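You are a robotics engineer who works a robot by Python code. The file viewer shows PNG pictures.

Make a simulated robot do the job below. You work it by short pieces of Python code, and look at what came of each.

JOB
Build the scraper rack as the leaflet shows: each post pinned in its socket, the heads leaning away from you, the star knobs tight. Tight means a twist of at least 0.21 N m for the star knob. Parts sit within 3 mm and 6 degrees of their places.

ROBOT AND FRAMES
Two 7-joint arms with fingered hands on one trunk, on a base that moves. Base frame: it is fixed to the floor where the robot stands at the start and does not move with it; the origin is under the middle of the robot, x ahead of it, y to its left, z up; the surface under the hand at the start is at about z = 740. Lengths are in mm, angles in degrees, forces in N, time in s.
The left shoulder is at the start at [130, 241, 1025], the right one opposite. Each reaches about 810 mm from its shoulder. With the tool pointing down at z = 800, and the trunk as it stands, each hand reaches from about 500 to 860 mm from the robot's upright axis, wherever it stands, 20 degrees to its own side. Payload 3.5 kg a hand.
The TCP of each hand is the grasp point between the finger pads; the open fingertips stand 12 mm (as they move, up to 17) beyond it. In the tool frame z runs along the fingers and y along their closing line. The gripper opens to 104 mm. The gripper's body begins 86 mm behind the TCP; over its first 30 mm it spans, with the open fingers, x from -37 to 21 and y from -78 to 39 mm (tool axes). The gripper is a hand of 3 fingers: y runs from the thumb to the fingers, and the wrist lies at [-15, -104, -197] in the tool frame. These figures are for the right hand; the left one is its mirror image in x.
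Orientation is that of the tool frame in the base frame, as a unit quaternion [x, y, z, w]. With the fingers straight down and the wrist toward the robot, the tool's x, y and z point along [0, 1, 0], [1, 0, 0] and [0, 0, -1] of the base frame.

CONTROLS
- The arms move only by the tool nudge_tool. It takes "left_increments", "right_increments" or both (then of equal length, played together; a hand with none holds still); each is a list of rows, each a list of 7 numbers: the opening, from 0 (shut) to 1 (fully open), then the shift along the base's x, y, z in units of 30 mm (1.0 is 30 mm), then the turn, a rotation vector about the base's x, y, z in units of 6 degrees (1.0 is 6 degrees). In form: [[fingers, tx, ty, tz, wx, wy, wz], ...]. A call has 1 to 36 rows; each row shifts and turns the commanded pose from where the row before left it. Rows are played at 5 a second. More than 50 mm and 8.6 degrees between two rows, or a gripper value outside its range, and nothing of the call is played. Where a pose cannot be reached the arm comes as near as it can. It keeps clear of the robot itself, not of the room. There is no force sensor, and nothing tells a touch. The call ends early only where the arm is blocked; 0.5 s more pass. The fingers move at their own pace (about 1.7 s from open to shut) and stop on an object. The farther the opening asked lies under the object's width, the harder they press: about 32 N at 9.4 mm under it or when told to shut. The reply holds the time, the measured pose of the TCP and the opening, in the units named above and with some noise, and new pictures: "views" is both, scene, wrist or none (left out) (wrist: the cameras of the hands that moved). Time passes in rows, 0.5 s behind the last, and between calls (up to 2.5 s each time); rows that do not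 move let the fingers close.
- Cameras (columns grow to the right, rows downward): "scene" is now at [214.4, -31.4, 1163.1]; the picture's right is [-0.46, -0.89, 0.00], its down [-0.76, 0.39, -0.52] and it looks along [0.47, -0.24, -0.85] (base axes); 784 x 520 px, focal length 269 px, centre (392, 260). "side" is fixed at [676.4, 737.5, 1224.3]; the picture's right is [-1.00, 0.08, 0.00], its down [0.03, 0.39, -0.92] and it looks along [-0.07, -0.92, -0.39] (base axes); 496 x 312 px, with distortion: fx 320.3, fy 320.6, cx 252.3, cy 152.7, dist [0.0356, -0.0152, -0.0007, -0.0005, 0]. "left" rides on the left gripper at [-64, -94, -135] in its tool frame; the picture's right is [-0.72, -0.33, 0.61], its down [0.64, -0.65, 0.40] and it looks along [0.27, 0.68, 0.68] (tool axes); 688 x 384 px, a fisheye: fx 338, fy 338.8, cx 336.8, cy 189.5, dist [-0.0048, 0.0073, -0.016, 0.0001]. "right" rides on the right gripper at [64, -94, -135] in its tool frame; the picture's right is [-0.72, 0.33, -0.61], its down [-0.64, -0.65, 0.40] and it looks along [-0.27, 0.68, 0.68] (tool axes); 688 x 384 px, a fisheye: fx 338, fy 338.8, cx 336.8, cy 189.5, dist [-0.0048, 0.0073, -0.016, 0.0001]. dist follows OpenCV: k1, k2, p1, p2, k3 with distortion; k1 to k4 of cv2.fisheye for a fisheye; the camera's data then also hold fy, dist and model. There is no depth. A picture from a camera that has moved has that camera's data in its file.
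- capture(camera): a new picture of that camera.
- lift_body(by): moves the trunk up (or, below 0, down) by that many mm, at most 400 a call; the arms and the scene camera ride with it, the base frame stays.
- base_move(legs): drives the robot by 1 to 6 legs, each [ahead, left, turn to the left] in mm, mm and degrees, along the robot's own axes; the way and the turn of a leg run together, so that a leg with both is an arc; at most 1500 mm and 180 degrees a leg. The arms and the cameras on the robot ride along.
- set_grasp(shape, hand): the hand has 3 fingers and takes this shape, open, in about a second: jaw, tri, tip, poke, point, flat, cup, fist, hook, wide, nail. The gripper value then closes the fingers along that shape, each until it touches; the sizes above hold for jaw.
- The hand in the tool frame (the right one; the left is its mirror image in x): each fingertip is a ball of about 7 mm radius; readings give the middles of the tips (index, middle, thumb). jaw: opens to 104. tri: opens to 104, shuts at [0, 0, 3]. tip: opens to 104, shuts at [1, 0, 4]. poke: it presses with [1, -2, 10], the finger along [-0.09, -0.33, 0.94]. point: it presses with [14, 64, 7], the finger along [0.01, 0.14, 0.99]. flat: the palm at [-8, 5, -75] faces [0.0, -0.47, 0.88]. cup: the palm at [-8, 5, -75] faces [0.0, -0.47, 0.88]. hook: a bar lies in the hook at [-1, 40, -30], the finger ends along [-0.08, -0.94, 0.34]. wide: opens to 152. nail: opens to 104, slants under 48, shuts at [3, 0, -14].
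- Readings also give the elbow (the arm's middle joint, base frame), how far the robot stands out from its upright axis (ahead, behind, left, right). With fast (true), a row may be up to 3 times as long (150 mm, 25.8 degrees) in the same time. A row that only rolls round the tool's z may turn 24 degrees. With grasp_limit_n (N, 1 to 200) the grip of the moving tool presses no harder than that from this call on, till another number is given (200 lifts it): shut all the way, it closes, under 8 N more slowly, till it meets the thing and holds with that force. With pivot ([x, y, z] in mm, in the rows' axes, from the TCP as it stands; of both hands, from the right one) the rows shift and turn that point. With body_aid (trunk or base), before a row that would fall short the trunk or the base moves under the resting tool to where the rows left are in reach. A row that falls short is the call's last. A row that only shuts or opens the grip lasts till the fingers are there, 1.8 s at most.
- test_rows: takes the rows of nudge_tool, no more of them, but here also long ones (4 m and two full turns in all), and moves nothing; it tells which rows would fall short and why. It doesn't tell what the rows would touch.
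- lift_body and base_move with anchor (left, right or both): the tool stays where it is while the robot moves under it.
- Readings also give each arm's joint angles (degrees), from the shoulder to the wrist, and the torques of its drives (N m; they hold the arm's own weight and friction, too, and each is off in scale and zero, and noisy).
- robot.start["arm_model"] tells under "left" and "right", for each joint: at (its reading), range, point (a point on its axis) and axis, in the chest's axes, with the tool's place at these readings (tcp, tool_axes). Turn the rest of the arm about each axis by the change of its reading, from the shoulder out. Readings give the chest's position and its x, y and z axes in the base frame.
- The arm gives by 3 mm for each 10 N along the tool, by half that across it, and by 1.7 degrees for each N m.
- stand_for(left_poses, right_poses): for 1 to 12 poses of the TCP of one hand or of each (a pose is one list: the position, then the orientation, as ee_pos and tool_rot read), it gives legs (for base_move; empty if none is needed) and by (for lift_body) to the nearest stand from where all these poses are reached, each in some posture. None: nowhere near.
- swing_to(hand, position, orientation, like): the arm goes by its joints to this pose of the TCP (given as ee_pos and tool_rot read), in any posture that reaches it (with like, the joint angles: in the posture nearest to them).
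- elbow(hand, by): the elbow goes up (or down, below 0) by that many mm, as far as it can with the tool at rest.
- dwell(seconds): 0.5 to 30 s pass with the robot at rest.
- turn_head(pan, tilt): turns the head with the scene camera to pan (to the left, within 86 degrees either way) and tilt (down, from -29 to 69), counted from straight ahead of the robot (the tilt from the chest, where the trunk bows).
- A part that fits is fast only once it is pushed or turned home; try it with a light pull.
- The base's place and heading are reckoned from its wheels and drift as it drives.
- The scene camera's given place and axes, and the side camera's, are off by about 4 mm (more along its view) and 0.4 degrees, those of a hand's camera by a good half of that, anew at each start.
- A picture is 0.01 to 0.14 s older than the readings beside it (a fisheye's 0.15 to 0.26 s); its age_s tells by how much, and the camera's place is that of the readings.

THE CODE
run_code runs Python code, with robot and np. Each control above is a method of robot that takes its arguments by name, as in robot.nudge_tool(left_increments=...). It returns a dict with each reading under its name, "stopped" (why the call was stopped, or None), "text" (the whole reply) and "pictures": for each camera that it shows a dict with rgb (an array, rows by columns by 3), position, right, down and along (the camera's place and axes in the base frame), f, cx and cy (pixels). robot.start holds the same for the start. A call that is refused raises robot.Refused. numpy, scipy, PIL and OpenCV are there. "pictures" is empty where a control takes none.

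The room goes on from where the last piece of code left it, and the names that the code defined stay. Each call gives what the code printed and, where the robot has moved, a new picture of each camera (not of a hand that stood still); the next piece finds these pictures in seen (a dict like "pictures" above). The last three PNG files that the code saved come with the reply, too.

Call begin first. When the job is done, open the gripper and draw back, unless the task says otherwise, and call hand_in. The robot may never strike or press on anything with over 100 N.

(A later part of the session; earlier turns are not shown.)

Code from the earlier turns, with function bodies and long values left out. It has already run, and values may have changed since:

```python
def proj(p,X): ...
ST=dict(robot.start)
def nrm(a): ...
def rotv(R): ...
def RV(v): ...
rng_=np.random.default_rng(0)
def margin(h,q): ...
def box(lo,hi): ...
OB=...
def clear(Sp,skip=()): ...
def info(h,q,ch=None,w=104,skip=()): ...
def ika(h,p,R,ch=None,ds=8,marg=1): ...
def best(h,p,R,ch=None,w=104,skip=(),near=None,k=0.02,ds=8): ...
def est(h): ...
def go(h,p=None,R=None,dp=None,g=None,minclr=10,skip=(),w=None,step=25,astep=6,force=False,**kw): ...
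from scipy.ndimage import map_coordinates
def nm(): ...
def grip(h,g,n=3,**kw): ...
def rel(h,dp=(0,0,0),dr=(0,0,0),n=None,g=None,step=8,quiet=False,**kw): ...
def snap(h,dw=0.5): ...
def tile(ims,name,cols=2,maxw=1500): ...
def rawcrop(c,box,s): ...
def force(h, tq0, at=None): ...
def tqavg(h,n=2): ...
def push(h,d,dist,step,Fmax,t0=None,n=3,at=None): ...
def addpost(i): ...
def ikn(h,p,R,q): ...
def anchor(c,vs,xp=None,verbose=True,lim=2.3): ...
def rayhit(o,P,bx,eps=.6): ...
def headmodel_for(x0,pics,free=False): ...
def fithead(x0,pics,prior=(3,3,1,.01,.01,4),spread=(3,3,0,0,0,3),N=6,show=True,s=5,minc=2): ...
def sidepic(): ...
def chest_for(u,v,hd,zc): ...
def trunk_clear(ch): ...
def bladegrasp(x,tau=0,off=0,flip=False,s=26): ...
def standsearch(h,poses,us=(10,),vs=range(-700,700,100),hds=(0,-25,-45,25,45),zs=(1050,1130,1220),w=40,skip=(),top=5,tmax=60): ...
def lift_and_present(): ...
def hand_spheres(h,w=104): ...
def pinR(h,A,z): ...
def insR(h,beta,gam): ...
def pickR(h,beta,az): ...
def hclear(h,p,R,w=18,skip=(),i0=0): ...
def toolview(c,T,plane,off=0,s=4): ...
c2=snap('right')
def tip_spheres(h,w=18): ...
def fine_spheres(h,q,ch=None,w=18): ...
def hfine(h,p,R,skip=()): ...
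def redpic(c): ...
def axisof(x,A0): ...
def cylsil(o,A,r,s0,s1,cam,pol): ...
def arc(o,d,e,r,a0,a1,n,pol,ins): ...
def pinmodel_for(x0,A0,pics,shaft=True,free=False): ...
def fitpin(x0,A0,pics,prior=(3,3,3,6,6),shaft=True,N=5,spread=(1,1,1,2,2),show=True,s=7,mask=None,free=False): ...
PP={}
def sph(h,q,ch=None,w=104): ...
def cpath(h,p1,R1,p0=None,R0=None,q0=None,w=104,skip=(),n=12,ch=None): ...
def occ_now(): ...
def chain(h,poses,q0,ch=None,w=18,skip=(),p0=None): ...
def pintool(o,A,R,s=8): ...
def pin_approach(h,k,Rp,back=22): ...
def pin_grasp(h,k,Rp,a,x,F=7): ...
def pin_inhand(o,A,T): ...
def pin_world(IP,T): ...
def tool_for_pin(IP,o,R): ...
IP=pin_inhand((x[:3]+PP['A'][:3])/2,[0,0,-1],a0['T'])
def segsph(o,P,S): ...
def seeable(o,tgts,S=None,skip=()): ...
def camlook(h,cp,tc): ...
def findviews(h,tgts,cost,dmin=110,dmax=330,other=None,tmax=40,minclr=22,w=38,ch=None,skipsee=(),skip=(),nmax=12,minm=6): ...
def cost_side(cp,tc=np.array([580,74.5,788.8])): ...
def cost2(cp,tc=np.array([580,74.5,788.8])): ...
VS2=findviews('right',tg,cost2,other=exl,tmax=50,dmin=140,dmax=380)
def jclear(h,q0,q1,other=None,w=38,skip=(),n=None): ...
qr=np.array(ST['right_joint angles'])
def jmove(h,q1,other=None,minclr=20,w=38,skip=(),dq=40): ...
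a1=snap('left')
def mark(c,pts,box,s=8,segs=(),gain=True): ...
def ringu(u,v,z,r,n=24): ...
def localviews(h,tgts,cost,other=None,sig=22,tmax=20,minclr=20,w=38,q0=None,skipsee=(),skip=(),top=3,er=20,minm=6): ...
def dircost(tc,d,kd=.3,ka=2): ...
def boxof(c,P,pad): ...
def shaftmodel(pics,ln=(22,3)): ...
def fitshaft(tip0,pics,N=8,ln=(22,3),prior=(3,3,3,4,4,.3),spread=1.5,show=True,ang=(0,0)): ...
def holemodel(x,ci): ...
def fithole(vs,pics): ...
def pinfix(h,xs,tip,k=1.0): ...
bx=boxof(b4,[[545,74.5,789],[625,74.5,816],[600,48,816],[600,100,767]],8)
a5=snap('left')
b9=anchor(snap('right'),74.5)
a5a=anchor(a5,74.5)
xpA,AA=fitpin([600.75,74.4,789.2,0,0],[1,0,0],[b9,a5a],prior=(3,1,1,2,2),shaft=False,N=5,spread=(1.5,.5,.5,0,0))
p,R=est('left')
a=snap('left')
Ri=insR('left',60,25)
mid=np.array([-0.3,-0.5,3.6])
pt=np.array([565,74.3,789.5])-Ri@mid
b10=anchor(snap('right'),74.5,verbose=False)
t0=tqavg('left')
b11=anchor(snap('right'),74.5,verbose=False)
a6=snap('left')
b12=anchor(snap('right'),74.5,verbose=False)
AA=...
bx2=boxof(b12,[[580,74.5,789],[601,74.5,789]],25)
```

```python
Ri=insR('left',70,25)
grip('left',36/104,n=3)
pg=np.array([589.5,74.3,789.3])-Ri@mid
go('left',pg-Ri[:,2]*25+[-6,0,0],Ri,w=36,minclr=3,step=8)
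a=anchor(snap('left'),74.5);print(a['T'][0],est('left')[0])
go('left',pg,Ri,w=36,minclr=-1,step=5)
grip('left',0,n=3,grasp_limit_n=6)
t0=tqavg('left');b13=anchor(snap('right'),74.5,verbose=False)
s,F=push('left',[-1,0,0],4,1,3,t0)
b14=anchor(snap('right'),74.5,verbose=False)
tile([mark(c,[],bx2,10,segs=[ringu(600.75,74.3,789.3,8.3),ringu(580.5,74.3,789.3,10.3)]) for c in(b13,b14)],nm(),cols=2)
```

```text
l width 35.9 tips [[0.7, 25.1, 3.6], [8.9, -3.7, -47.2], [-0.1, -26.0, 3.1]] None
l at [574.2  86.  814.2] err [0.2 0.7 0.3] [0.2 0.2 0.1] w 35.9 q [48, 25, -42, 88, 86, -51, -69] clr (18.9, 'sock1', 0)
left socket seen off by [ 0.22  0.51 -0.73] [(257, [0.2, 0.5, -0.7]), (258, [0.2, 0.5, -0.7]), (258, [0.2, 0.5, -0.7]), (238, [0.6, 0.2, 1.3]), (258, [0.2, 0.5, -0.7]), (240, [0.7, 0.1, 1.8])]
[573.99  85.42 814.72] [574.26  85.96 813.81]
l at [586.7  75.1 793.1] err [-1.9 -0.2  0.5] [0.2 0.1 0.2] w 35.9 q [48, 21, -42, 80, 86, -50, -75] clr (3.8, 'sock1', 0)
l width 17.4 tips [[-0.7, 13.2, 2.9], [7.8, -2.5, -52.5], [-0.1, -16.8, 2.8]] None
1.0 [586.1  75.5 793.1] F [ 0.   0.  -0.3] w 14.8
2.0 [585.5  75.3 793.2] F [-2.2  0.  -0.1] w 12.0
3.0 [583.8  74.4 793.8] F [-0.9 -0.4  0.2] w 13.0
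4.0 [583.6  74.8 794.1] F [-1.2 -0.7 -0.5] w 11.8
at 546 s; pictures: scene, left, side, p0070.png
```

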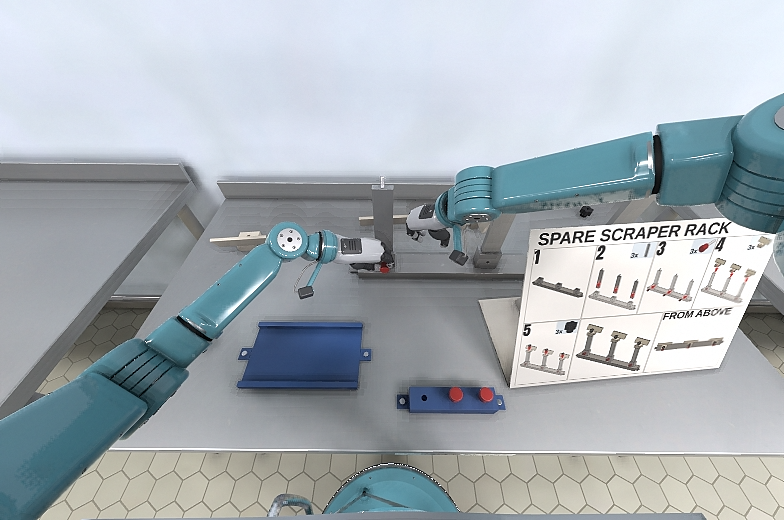

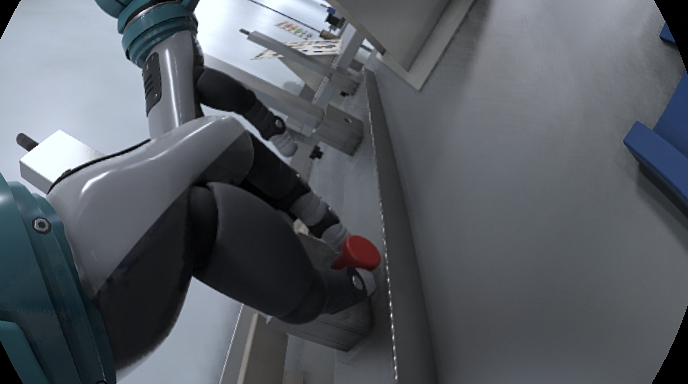

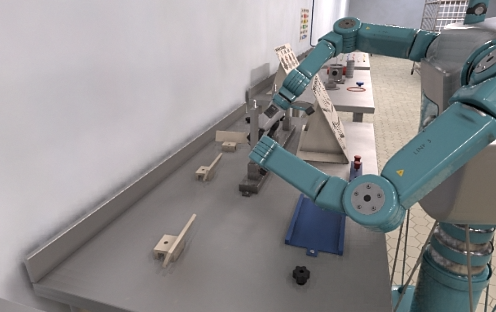

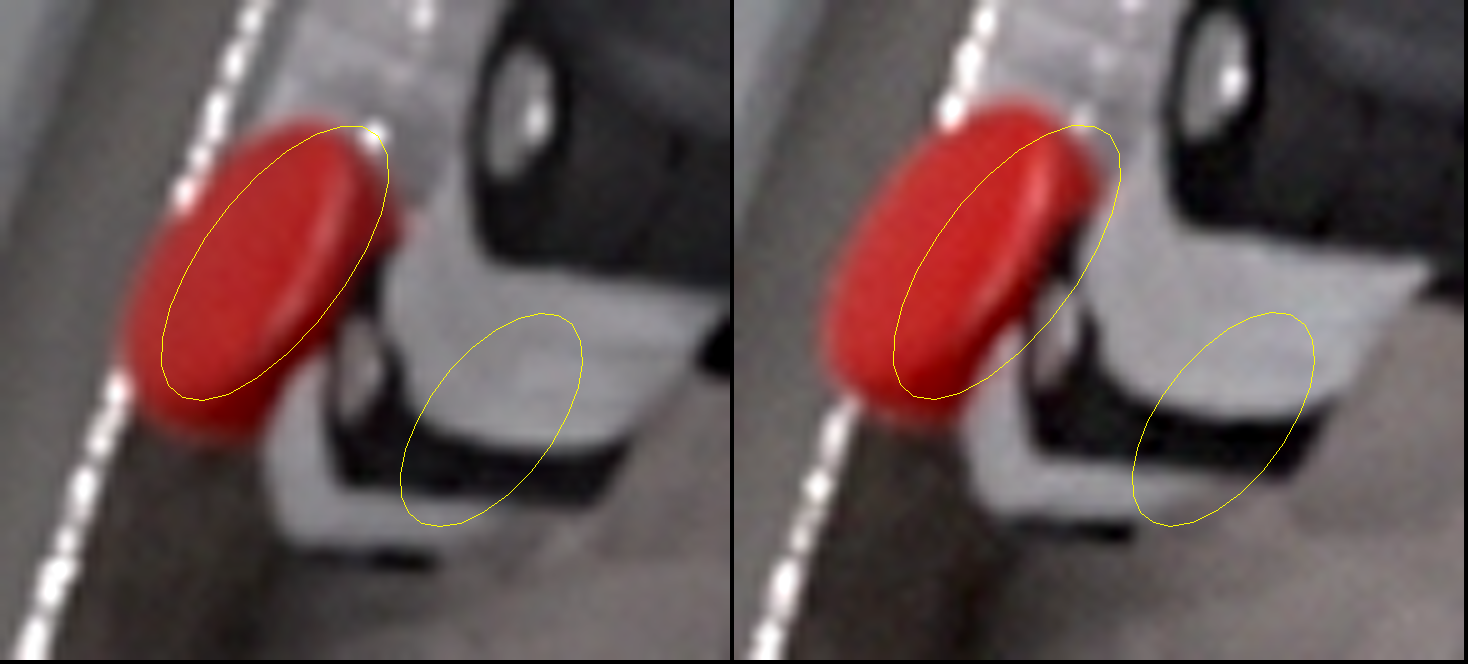

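```python
grip('left',34/104,n=4)
p,R=est('left');rel('left',-R[:,2]*28+[-8,0,0],step=6);rel('left',[-22,0,0],step=8)
grip('left',0,n=4,grasp_limit_n=10)
Ri=insR('left',60,25)
pt=np.array([561,75.3,790.5])-Ri@mid
go('left',pt+[-6,0,5],Ri,w=5,minclr=8,step=10);go('left',pt,Ri,w=5,minclr=5,step=5)
def redmask(c):
    im=c['rgb'].astype(float);return np.clip((im[...,0]-(im[...,1]+im[...,2])/2)/(im.sum(2)/3+10),0,None)
def pinfront(c,vs=74.3):
    # u of the shoulder from the red front edge along the line of sight of the near silhouette
    rm=redmask(c);o=np.array([600.75,vs,789.3]);d=c['position']-o;d[0]=0;d=nrm(d);us=np.arange(585,608,.1);out=[]
    for an in(-25,0,25):
        e=RV([an,0,0])@d*8.3;P=np.c_[us,np.full(len(us),vs+e[1]),np.full(len(us),789.3+e[2])];uv=proj(c,P)
        pr=map_coordinates(rm,[uv[:,1],uv[:,0]],order=1);hi=np.percentile(pr,85);lo=np.percentile(pr,10);k=np.where(pr>(hi+lo)/2)[0].max();out.append(us[k])
    return np.mean(out)
print(pinfront(b9),pinfront(b12))
t0=tqavg('left');rec=[]
for i in range(22):
    rel('left',[1.0 if i>2 else 1.5,0,0],n=2,quiet=True);c=snap('right');c['position']=c['position']-b12['d']
    if i==0:cpos0=c
    for k in('position','right','down','along'):c[k]=b12[k]
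    F=(force('left',t0));rec.append(c);print(i,est('left')[0].round(1),F.round(1),round(pinfront(c),2))
    if F[0]>15:break
tile([mark(c,[],bx2,10,segs=[ringu(600.75,74.3,789.3,8.3)]) for c in(rec[0],rec[-1])],nm(),cols=2)
```

```text
l width 31.5 tips [[0.0, 23.9, 4.4], [8.7, -2.4, -46.9], [0.3, -25.1, 3.1]] None
l at [566.9  84.4 818.1] w 31.5 tq [10.55, 0.99, 4.66, 4.21, 0.66, 0.5, 0.09]
l at [544.2  85.5 817.8] w 31.5 tq [10.25, 1.35, 4.07, 4.26, 0.55, 0.54, 0.04]
l width 0.0 tips [[-1.6, 4.0, 4.4], [8.9, -3.0, -53.9], [0.9, -7.0, 3.2]] None
l at [553.2  75.2 798.5] err [-0.2 -1.  -0.1] [ 0.1  0.1 -0.2] w 0.0 q [39, 27, -42, 97, 74, -40, -68] clr (32.1, 'rack', 14)
l at [559.8  76.8 793.4] err [ 0.4  0.6 -0.2] [ 0.  -0.5  0.3] w 0.0 q [39, 26, -42, 95, 75, -39, -70] clr (24.2, 'rack', 14)
598.6333333333364 600.6000000000035
0 [562.   76.5 793.5] [ 0.3 -0.9 -0.3] 595.13
1 [563.   76.5 793.8] [ 0.7 -1.  -0.7] 595.1
2 [564.5  77.6 793. ] [ 0.6 -1.2 -0.4] 596.43
3 [566.   76.8 794. ] [ 0.6 -0.4 -0.4] 597.37
4 [566.4  77.7 793.5] [ 0.6 -1.  -0.4] 598.4
5 [568.   77.6 794.4] [ 0.7 -0.7 -0.5] 599.17
6 [568.7  77.3 793.1] [ 0.5 -0.8 -0.3] 600.3
7 [569.8  77.  794.5] [ 2.1 -0.6 -0.7] 601.33
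8 [569.8  76.5 793.8] [ 3.6 -1.5 -1.1] 600.77
9 [571.3  77.3 793.6] [ 4.4 -1.1 -1.5] 600.37
10 [572.   77.3 793.2] [ 5.  -0.5 -1. ] 600.43
11 [571.4  78.1 793.9] [ 5.1 -1.1 -0.5] 601.27
12 [571.6  77.7 794. ] [ 7.5 -1.4 -1.1] 601.33
13 [571.8  77.9 793.9] [ 9.3 -1.5 -1.6] 601.33
14 [572.1  77.8 794. ] [11.  -1.8 -1.6] 601.4
15 [572.1  77.7 794.6] [13.4 -1.8 -1.7] 601.6
16 [572.3  76.4 794.2] [16.2 -3.2 -2.6] 601.7
at 576 s; pictures: scene, left, side, p0071.png
```

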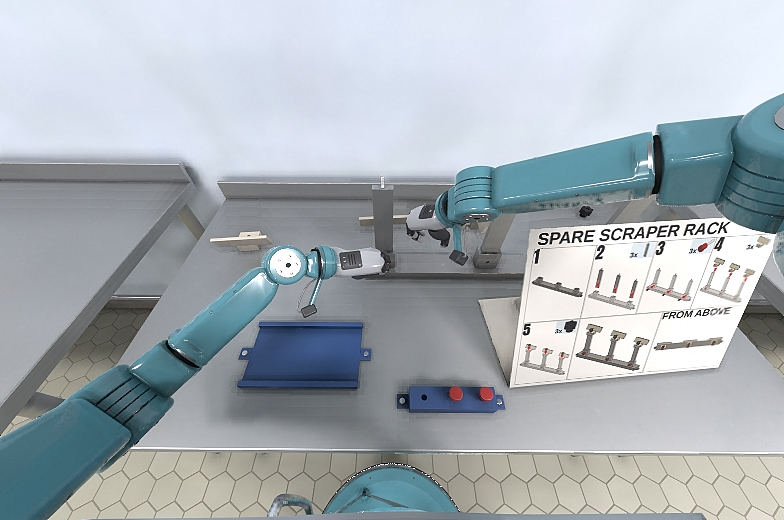

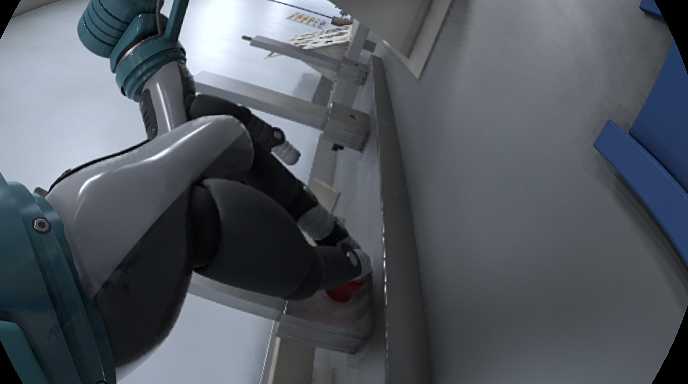

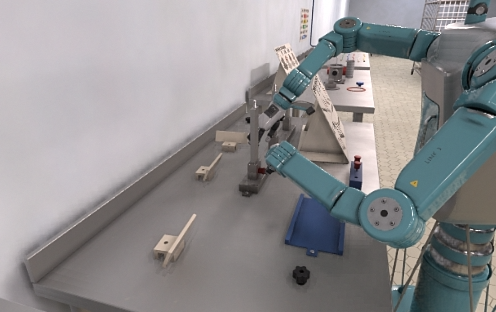

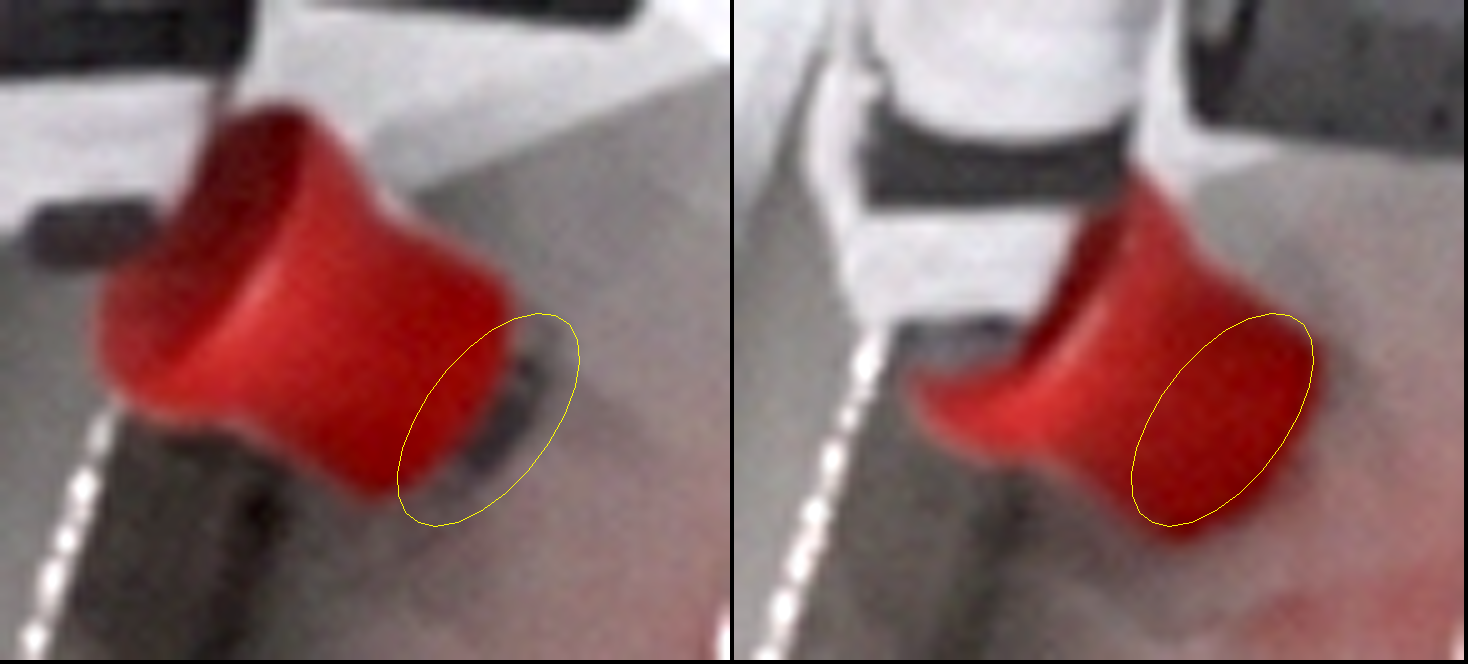

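```python
rel('left',[-12,0,0],step=2);rel('left',[-25,15,25],step=8)
c=anchor(snap('right'),74.5,verbose=False);print(pinfront(c))
exl=sph('left',ST['left_joint angles'],w=14)
Qt=localviews('right',[[582,74.5,799],[600,74.5,798.5]],dircost([598,74.5,789],[-.05,-.45,1]),exl,tmax=12)
jmove('right',Qt[0],exl,minclr=18)
c2=anchor(snap('right'),74.5)
tile([mark(c2,[],boxof(c2,[[575,74.5,789],[645,74.5,789],[615,30,789],[615,100,816]],12),8)],nm(),cols=1)
```

```text
l at [568.9  77.9 793.5] w 0.0 tq [9.59, 1.11, 4.02, 5.03, 0.37, 0.57, 0.11]
l at [544.   92.2 818.2] w 0.0 tq [9.49, 0.86, 4.18, 4.07, 0.54, 0.65, 0.02]
600.5333333333369
Traceback (most recent call last):
  File "code124", line 5, in <module>
    jmove('right',Qt[0],exl,minclr=18)
                  ~~^^^
IndexError: list index out of range
at 580 s; pictures: scene, left, side
```

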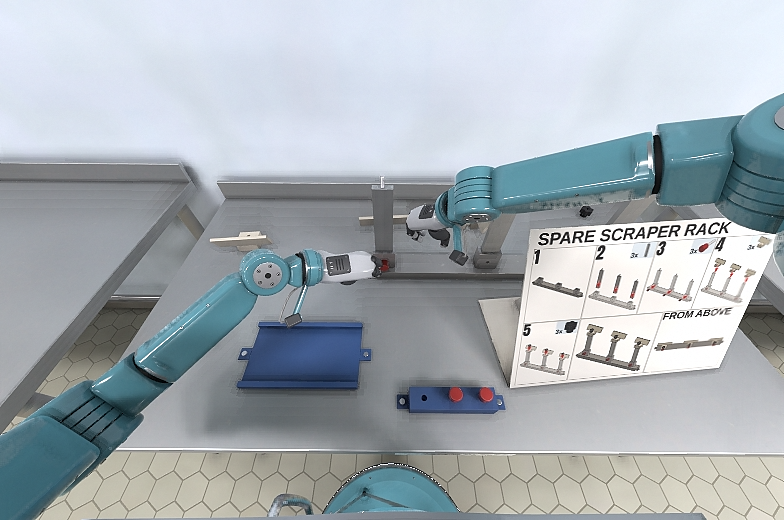

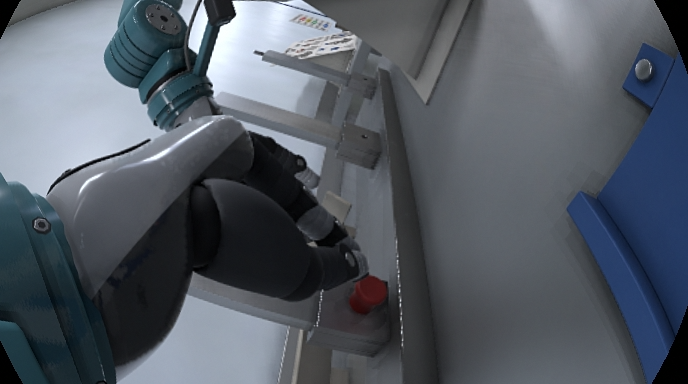

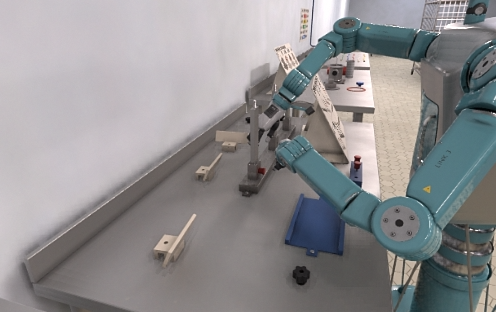

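```python
Qt=localviews('right',[[585,74.5,795],[596,66,795]],dircost([598,74.5,789],[-.0,-.6,1],ka=3),exl,tmax=12,minclr=18)
if Qt:
    jmove('right',Qt[0],exl,minclr=16)
    c2=anchor(snap('right'),74.5)
    tile([mark(c2,[],boxof(c2,[[575,74.5,789],[645,74.5,789],[615,30,789],[615,100,816]],12),8)],nm(),cols=1)
```

```text
81 cam [591. -33. 966.] uv [82. 58.] [109, 10, -134, 55, 114, -42, 11] (18.0, 'leaf', 41)
82 cam [590. -28. 968.] uv [80. 66.] [110, 9, -135, 55, 114, -40, 9] (18.5, 'leaf', 41)
82 cam [590. -32. 971.] uv [74. 94.] [110, 12, -133, 58, 114, -38, 14] (18.4, 'leaf', 41)
jpath (18.0, 'leaf', 41)
r at [674.3 -75.  816.4] q [108, 12, -128, 56, 108, -45, 13]
right socket seen off by [ 0.27 -0.04  0.01] [(538, [0.2, -0.1, -0.0]), (537, [0.2, -0.1, -0.0]), (537, [0.2, -0.1, -0.1]), (545, [0.3, -0.0, 0.0]), (480, [0.5, -0.8, -0.5]), (537, [0.2, -0.1, -0.1])]
at 583 s; pictures: scene, right, side, p0072.png
```

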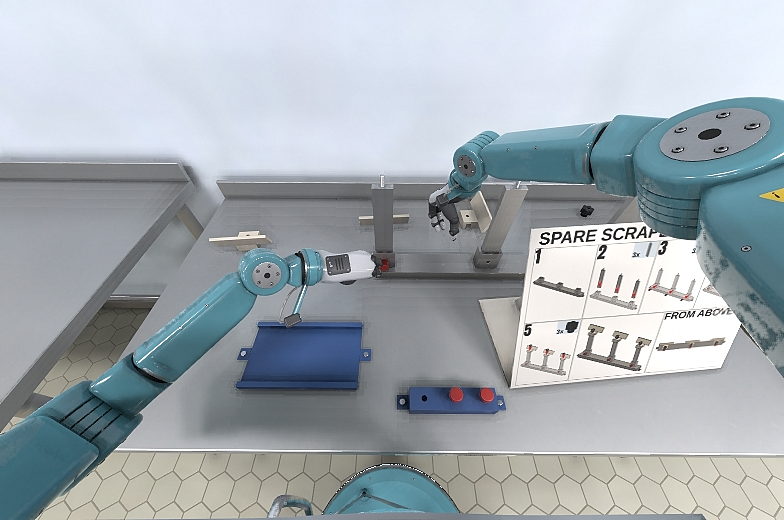

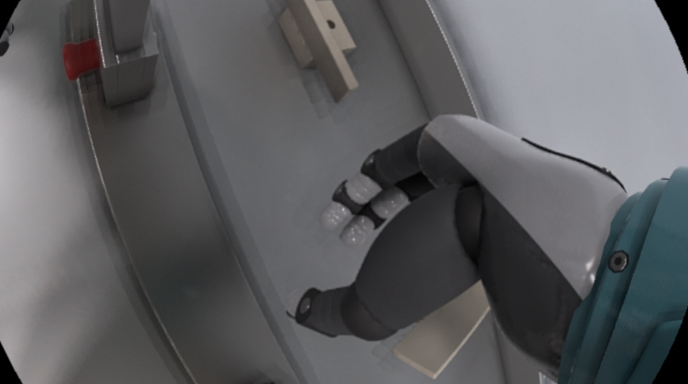

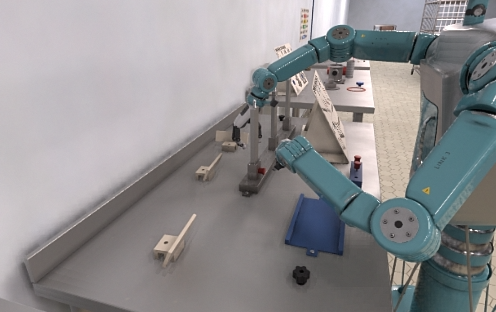

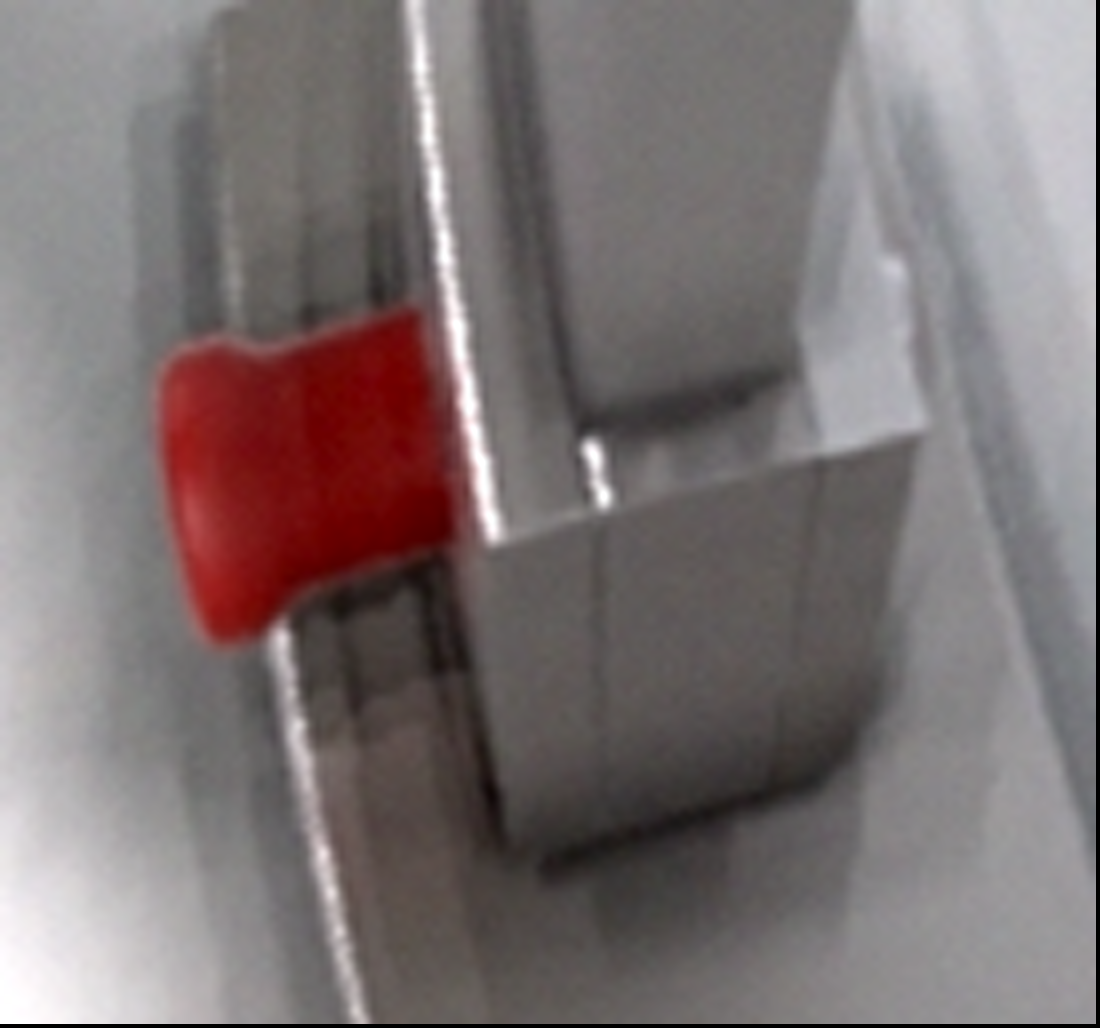

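```python
OB['pinAin']=box([580,63.5,778],[601,85.5,800])
jmove('right',VS2[1][4],exl,minclr=16)
jmove('right',qr,exl,minclr=25)
Rp=pickR('left',70,-108);pg=pintool(PP['B'][:3],[0,0,-1],Rp)
p,R=est('left');print(pg,Rp[:,2],np.linalg.norm(rotv(Rp@R.T)))
Rm=RV(rotv(Rp@R.T)*.5)@R
chain('left',[([500,100,860],R),([400,60,860],Rm),(pg-Rp[:,2]*60+[0,0,20],Rp),(pg-Rp[:,2]*22,Rp)],ST['left_joint angles'],w=38,skip=('pinB',))
```

```text
jpath (20.7, 'stud2', 42)
r at [647.4 -46.6 870.5] q [114, 24, -120, 90, 65, -40, 26]
jpath (38.0, 'post1', 6)
r at [ 478.3 -198.8 1112.4] q [100, 60, -47, 123, 82, -102, 48]
[310.61 -48.71 787.27] [-0.29 -0.89 -0.34] 105.86928406770356
   [500 100 860] {'q': array([ 34.6,  35.8, -37.5, 118.7,  65.7, -44.4, -50.3]), 'clr': (42.0, 'pinAin', 0), 'm': 25, 'err': 0.0, 'self': 152}
   [400  60 860] {'q': array([ 18.4,  28.9, -29.9, 128.6,  60.5, -51.3,  -2.6]), 'clr': (81.0, 'cradle', 14), 'm': 15, 'err': 0.2, 'self': 78}
   [328.   5. 828.] {'q': array([ -2.9,  16. , -28.1, 125.7,  58. , -47.9,  26.6]), 'clr': (48.7, 'pinholder', 14), 'm': 15, 'err': 0.2, 'self': 28}
   [317. -29. 795.] {'q': array([ -4. ,  12. , -32.9, 118.6,  55.7, -42.8,  21.3]), 'clr': (15.7, 'pinholder', 14), 'm': 19, 'err': 0.0, 'self': 0}
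at 589 s; pictures: scene, right, side
```

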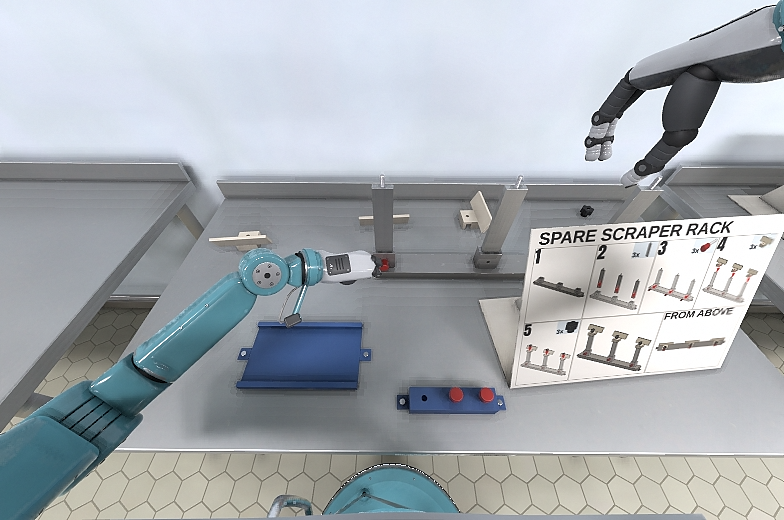

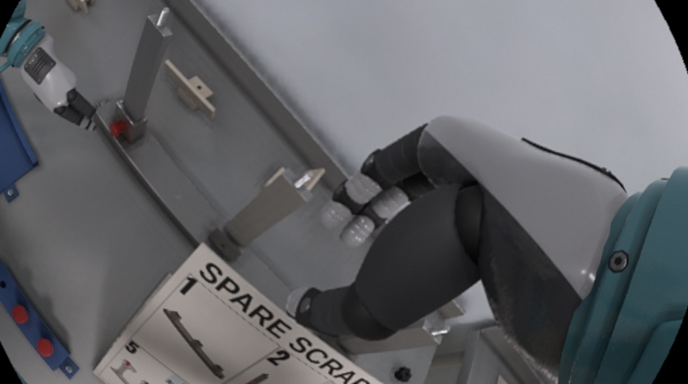

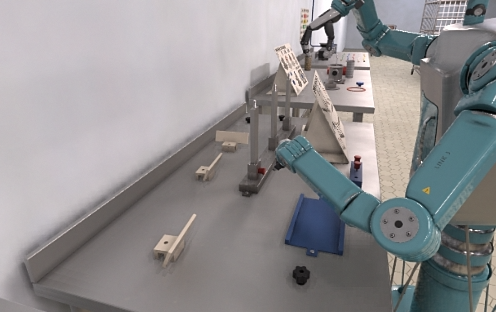

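```python
for az in(-80,-90,-100,-108):
    Rp=pickR('left',70,az);pg=pintool(PP['B'][:3],[0,0,-1],Rp)
    q=best('left',pg,Rp,w=38,skip=('pinB','pinholder','pinC'));print(az,info('left',q,w=38,skip=('pinB',)),clear(fine_spheres('left',q,w=38),('pinB',)))
```

```text
-80 q=[29, 26, -94, 120, 127, 55, -27] m=24 hand=(-1.0, 'pinholder', 7) arm=(66.0, 'table', 6) self=-36 el=[184. 400. 854.] (8.9, 'pinholder', 10)
-90 q=[41, 29, -100, 120, 133, 48, -23] m=24 hand=(-0.2, 'pinholder', 7) arm=(59.3, 'table', 14) self=-5 el=[232. 417. 881.] (9.1, 'pinholder', 0)
-100 q=[59, 28, -114, 119, 133, 43, -9] m=25 hand=(-0.0, 'pinholder', 7) arm=(55.5, 'table', 14) self=30 el=[297. 416. 929.] (8.9, 'pinholder', 0)
-108 q=[56, 32, -106, 116, 135, 27, -15] m=28 hand=(-0.2, 'pinholder', 7) arm=(55.5, 'table', 14) self=48 el=[284. 431. 926.] (8.6, 'pinholder', 0)
at 589 s; pictures: none, as the robot has not moved
```

```python
Rp=pickR('left',70,-108);pg=pintool(PP['B'][:3],[0,0,-1],Rp)
qg=best('left',pg,Rp,w=38,skip=('pinB','pinholder','pinC'))
qpre=ikn('left',pg-Rp[:,2]*70+[0,0,40],Rp,qg);print(info('left',qpre,w=38))
print(jclear('left',np.array([34.6,35.8,-37.5,118.7,65.7,-44.4,-50.3]),qpre))
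for gam in(15,25,35,45):
    Ri=insR('left',70,gam)
    for u in(535,590):
        pi=np.array([u,-171,789.3])-Ri@mid
        S=ika('left',pi,Ri,ds=8)
        if not S:print(gam,u,'none');continue
        q=max(S,key=lambda q:min(clear(fine_spheres('left',q)[len(tip_spheres('left')):])[0],40)+min(margin('left',q),20));print(gam,u,info('left',q,w=14),clear(fine_spheres('left',q),('sock2','rack')),hfine('left',pi,Ri))
```

```text
q=[67, 46, -107, 130, 143, 23, -16] m=14 hand=(64.4, 'pinB', 7) arm=(107.8, 'cradle', 14) self=56 el=[284. 494. 989.]
(np.float64(59.5), 'self', 0)
15 535 q=[76, -7, -89, 64, 64, -27, -22] m=16 hand=(14.6, 'gus0_4', 4) arm=(83.1, 'leaf', 14) self=70 el=[369. 232. 997.] (27.4, 'gus0_4', 2) (27.3, 'gus0_4', 2)
15 590 q=[80, -15, -92, 40, 101, -25, -57] m=8 hand=(-7.3, 'sock2', 7) arm=(59.1, 'post1', 14) self=59 el=[ 366.  190. 1022.] (10.4, 'post2', 10) (3.3, 'sock2', 0)
25 535 q=[73, -3, -90, 66, 70, -15, -28] m=20 hand=(21.2, 'gus0_5', 4) arm=(91.4, 'post1', 14) self=76 el=[365. 253. 982.] (27.5, 'foot', 14) (27.6, 'foot', 14)
25 590 q=[77, -11, -93, 43, 127, -17, -81] m=12 hand=(-7.2, 'sock2', 7) arm=(42.5, 'post1', 14) self=64 el=[ 367.  212. 1006.] (10.1, 'post2', 10) (3.3, 'sock2', 0)
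35 535 q=[57, -3, -70, 64, 88, -19, -65] m=20 hand=(26.4, 'foot', 14) arm=(85.5, 'post1', 14) self=55 el=[324. 254. 924.] (25.2, 'foot', 14) (25.3, 'foot', 14)
35 590 q=[71, -9, -86, 41, -29, 20, 69] m=14 hand=(-7.5, 'sock2', 7) arm=(32.7, 'post1', 14) self=60 el=[356. 220. 979.] (9.9, 'post2', 10) (3.3, 'sock2', 0)
45 535 q=[76, -3, -110, 60, 64, 22, -3] m=20 hand=(24.5, 'foot', 14) arm=(67.9, 'table', 14) self=80 el=[370. 257. 990.] (23.2, 'foot', 14) (23.2, 'foot', 14)
45 590 q=[63, -12, -68, 33, 152, -31, -127] m=11 hand=(-7.3, 'sock2', 7) arm=(28.0, 'pinAin', 14) self=45 el=[334. 206. 953.] (10.1, 'post2', 10) (3.3, 'sock2', 0)
at 589 s; pictures: none, as the robot has not moved
```

```python
p,R=est('left')
go('left',[500,100,860],R,g=38/104,w=38,minclr=15)
jmove('left',qpre,minclr=30)
a,x=pin_approach('left','B',Rp)
```

```text
l at [500.6  99.9 861.8] err [ 0.6 -0.1  1.8] [ 0.1 -0.   0.1] w 35.9 q [35, 36, -38, 119, 65, -44, -50] clr (40.1, 'pinAin', 0)
jpath (np.float64(59.2), 'self', 0)
l at [331.4  14.8 853.3] q [67, 46, -107, 130, 143, 23, -16]
l at [328.8   5.6 828.8] err [0.8 0.7 1. ] [-0.1 -0.3 -0.1] w 36.3 q [62, 44, -105, 126, 138, 22, -14] clr (46.8, 'pinB', 0)
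l at [319.2 -29.1 794.2] err [ 2.2 -0.1 -0.6] [-0.1 -0.3  0.1] w 36.3 q [56, 36, -104, 118, 134, 24, -14] clr (15.7, 'pinholder', 14)
[159, 159, 159]
fit [309.83 -51.36 778.08   0.01  -0.01] sd [0.08 0.12 0.05 0.1  0.1 ] n 21 med 0.22
seen-stored [ 0.2   0.39 -0.03]
at 596 s; pictures: scene, left, side, p0073.png
```

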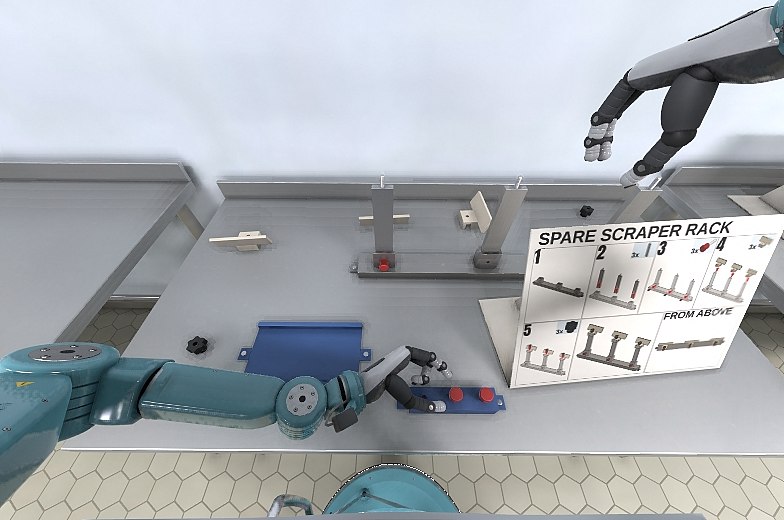

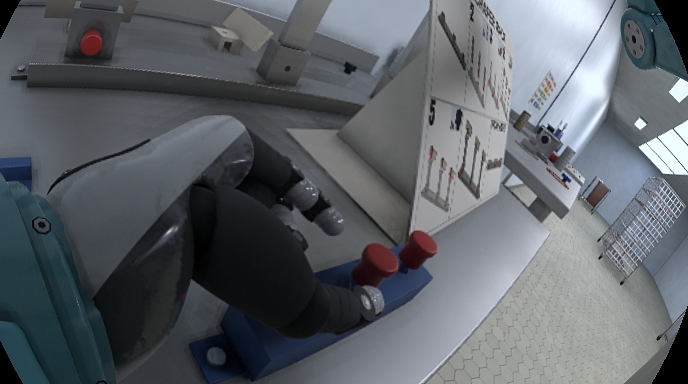

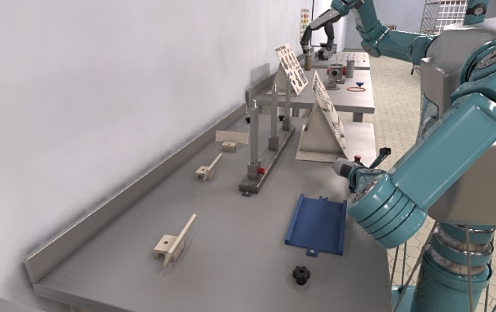

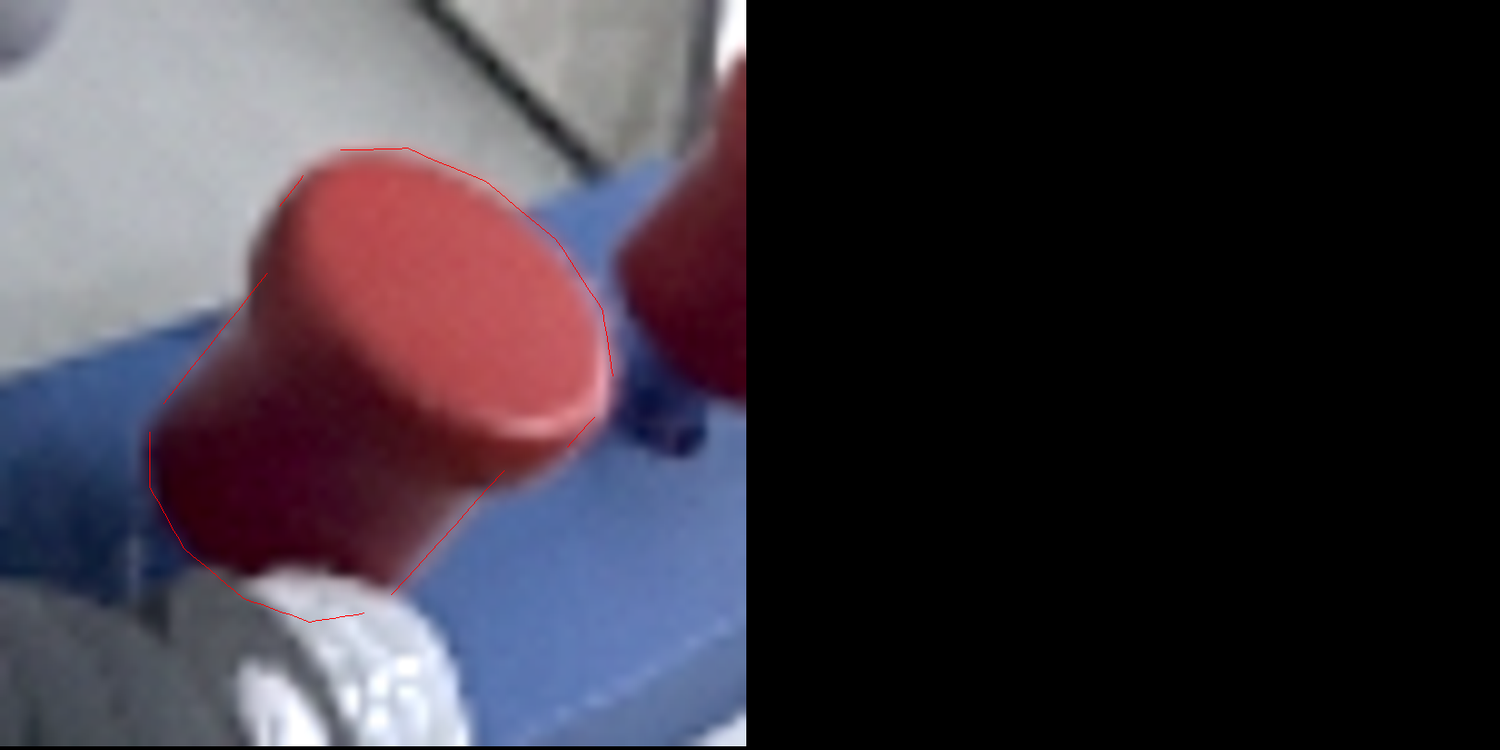

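```python
ag=pin_grasp('left','B',Rp,a,x,F=7)
oB=(x[:3]+PP['B'][:3])/2
IPB=pin_inhand(oB,[0,0,-1],ag['T']);print(IPB,IP)
rel('left',[0,0,10],step=3);rel('left',[0,0,40],step=6)
al=snap('left');print(al['w'],al['tips'])
tile([rawcrop(c,(305,200,400,305),6) for c in(a1,ag,al)],nm(),cols=3)
```

```text
l at [310.8 -49.  787.3] w 36.3 tq [6.8, -0.45, 3.79, 4.43, -0.34, 0.06, -0.04]
l width 27.8 tips [[-0.2, 19.6, 4.0], [8.5, -3.0, -48.6], [0.0, -20.9, 2.3]] None
[309.85 -51.62 786.19] [309.73 -51.55 786.09]
l width 12.0 tips [[0.1, 12.7, 4.1], [8.1, -2.9, -52.5], [-0.1, -15.0, 2.9]] None
14.6 [[ -1.2  11.9   4.5]
 [  8.8  -2.9 -58.5]
 [  0.1 -16.    2.5]]
(array([ 7.6 , -0.77,  5.7 ]), array([0.94, 0.  , 0.34])) (array([ 6.88, -0.2 ,  6.67]), array([ 0.94, -0.  ,  0.33]))
l at [309.6 -48.8 796.7] w 14.6 tq [7.49, 0.43, 3.67, 4.99, -0.36, -0.04, -0.05]
l at [309.7 -49.2 836. ] w 14.6 tq [7.81, -0.9, 3.99, 4.59, -0.48, -0.1, 0.0]
14.6 [[ -1.2  11.9   4.5]
 [  8.8  -2.9 -58.5]
 [  0.1 -16.    2.5]]
at 605 s; pictures: scene, left, side, p0074.png
```

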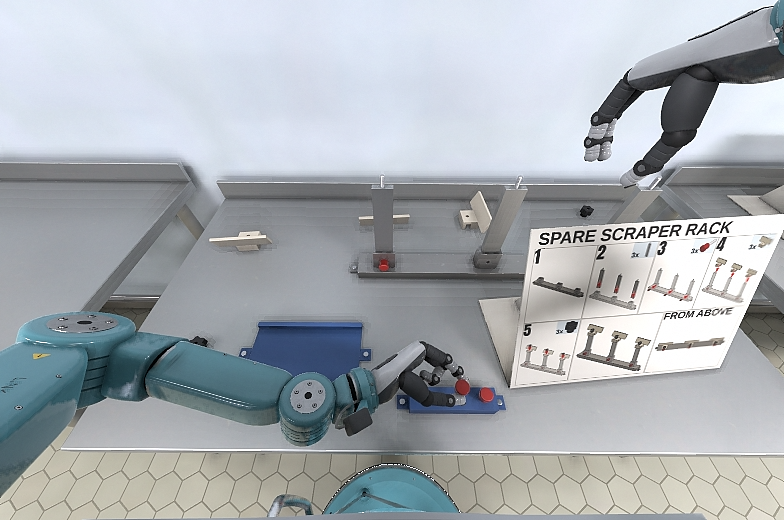

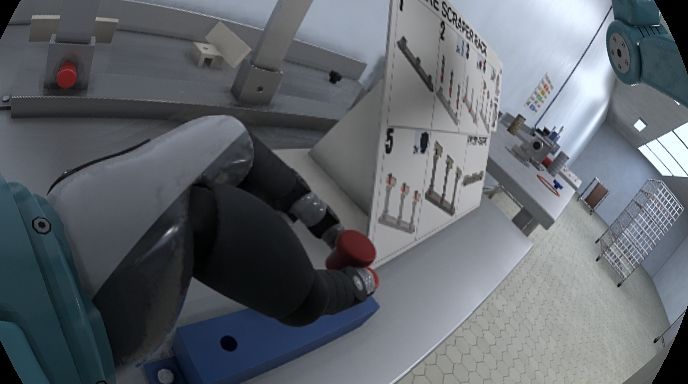

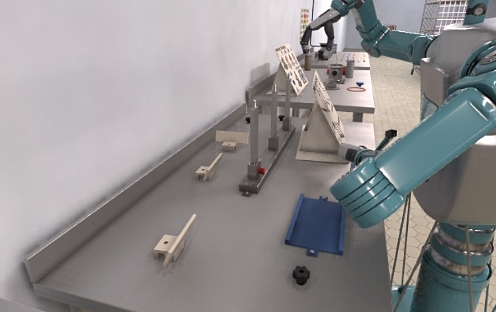

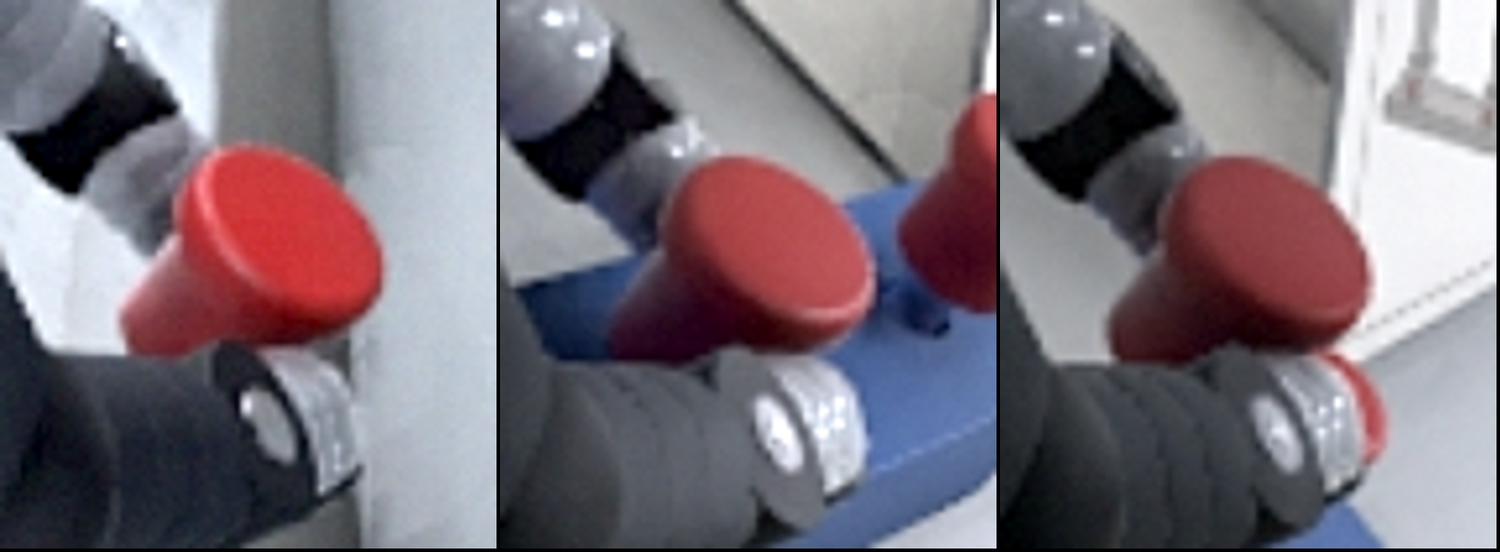

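```python
del OB['pinB']
Ri=insR('left',70,20)
pi,Rin=tool_for_pin(IPB,[552,-171,789.3],Ri)
qi=ikn('left',pi,Rin,[76,-5,-89,64,66,-22,-25]);print(info('left',qi,w=14),clear(fine_spheres('left',qi)))
pv=np.array([510,-60,860.]);qv=ikn('left',pv,Rin,qi);print(info('left',qv,w=14))
ql=np.array(ST['left_joint angles']);q_up=ikn('left',[345,20,890],Rp,ql)
print(jclear('left',ql,q_up,w=14),jclear('left',q_up,qv,w=14))
chain('left',[([540,-165,815],Rin),(pi,Rin),(pi+[48,0,0],Rin)],qv,w=14,skip=('sock2',))
exl2=fine_spheres('left',qi,w=14)
tg2=np.array([[562,-171,789.3],[585,-171,789.3],[599.5,-171,789.3]])
def cost3(cp,tc=np.array([585,-171,789.3])):
    d=cp-tc;D=np.linalg.norm(d);el=np.degrees(np.arcsin(d[2]/D));az=np.degrees(np.arctan2(-d[0],-d[1]))
    return D*.4+abs(el-35)*1.5+abs(az-15)*1.0+rng_.uniform(0,40)
VS3=findviews('right',tg2,cost3,other=exl2,tmax=40,dmin=130,dmax=330)
```

```text
q=[75, -6, -90, 62, 71, -21, -29] m=17 hand=(23.0, 'gus0_4', 4) arm=(88.4, 'post1', 14) self=71 el=[368. 238. 994.] (31.8, 'foot', 14)
q=[79, 19, -87, 99, 57, -30, -8] m=42 hand=(69.1, 'leaf', 5) arm=(107.0, 'post1', 14) self=138 el=[ 374.  370. 1018.]
(39.9, 'pinC', 7) (52.8, 'leaf', 4)
   [ 540 -165  815] {'q': array([ 78.3,  -3.5, -91.4,  67.5,  67.2, -21.5, -20. ]), 'clr': (39.2, 'leaf', 21), 'm': 19, 'err': 0.2, 'self': 80}
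   [ 543. -171.  792.] {'q': array([ 76.6,  -6.1, -93.1,  61.6,  72.8, -18.4, -26.8]), 'clr': (32.3, 'foot', 14), 'm': 17, 'err': 0.1, 'self': 73}
   [ 591. -171.  792.] {'q': array([ 73.9, -13.8, -81.3,  40.6,  98.1, -25.3, -64.7]), 'clr': (8.0, 'post2', 10), 'm': 9, 'err': 0.1, 'self': 57}
0 120 cam [ 585. -302.  944.] tcp [ 719. -209.  875.] z [ 0.48  0.12 -0.87] q=[106, -4, 126, 53, -61, -81, -147] m=19 hand=(28.0, 'post3', 26) arm=(27.9, 'leaf', 11) self=103 el=[ 411. -187. 1135.]
1 124 cam [ 586. -352.  953.] tcp [ 683. -289.  818.] z [ 0.63 -0.32 -0.71] q=[114, -9, 138, 66, 78, 51, -6] m=9 hand=(23.4, 'post3', 27) arm=(33.5, 'leaf', 12) self=82 el=[ 406. -153. 1171.]
2 141 cam [ 595. -340.  973.] tcp [ 716. -231.  904.] z [ 0.49  0.14 -0.86] q=[105, 39, -118, 45, -13, 55, 58] m=29 hand=(26.6, 'stud3', 26) arm=(27.4, 'stud3', 14) self=190 el=[ 361. -352. 1130.]
3 143 cam [ 558. -301.  954.] tcp [ 670. -246.  828.] z [ 0.2  -0.16 -0.97] q=[107, -8, 125, 58, -80, -73, -136] m=15 hand=(24.8, 'post2', 6) arm=(30.8, 'leaf', 11) self=92 el=[ 410. -165. 1141.]
4 148 cam [ 571. -270.  981.] tcp [ 667. -311.  838.] z [-0.11 -0.1  -0.99] q=[111, 45, -127, 65, 111, -37, -8] m=20 hand=(26.0, 'post3', 25) arm=(24.8, 'leaf', 12) self=205 el=[ 340. -380. 1150.]
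5 148 cam [ 546. -328.  965.] tcp [ 651. -277.  832.] z [ 0.15 -0.19 -0.97] q=[108, -6, 124, 59, -84, -76, -136] m=17 hand=(22.3, 'leaf', 27) arm=(30.4, 'stud3', 14) self=96 el=[ 410. -176. 1145.]
6 148 cam [ 562. -373.  972.] tcp [ 674. -281.  871.] z [ 0.78 -0.15 -0.61] q=[119, -12, 132, 81, -79, -64, 149] m=11 hand=(29.4, 'post3', 27) arm=(31.9, 'leaf', 14) self=74 el=[ 399. -141. 1199.]
7 150 cam [ 565. -312. 1014.] tcp [ 678. -246.  894.] z [ 0.09  0.11 -0.99] q=[101, 44, -103, 50, -39, 57, 109] m=44 hand=(31.1, 'leaf', 27) arm=(33.1, 'stud3', 14) self=201 el=[ 348. -371. 1121.]
8 153 cam [ 561. -379.  988.] tcp [ 664. -266.  898.] z [ 0.44  0.09 -0.89] q=[104, 49, -107, 56, -35, 62, 64] m=40 hand=(22.3, 'leaf', 27) arm=(27.5, 'stud3', 14) self=213 el=[ 331. -392. 1129.]
9 153 cam [ 561. -431.  977.] tcp [ 641. -273.  991.] z [ 0.75  0.52 -0.41] q=[106, 61, -109, 63, -2, 70, 12] m=38 hand=(24.0, 'stud3', 24) arm=(27.0, 'leaf', 13) self=242 el=[ 279. -436. 1131.]
10 155 cam [ 548. -276. 1011.] tcp [ 523. -292.  836.] z [-0.74 -0.17 -0.65] q=[105, -3, 127, 50, -120, -89, -73] m=20 hand=(25.1, 'leaf', 27) arm=(27.0, 'leaf', 11) self=106 el=[ 411. -191. 1131.]
11 161 cam [ 572. -249. 1016.] tcp [ 675. -298.  880.] z [-0.08 -0.32 -0.94] q=[110, 43, -113, 66, 94, -52, -11] m=34 hand=(45.1, 'leaf', 27) arm=(61.8, 'leaf', 12) self=199 el=[ 347. -370. 1152.]
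tried 132
at 605 s; pictures: none, as the robot has not moved
```

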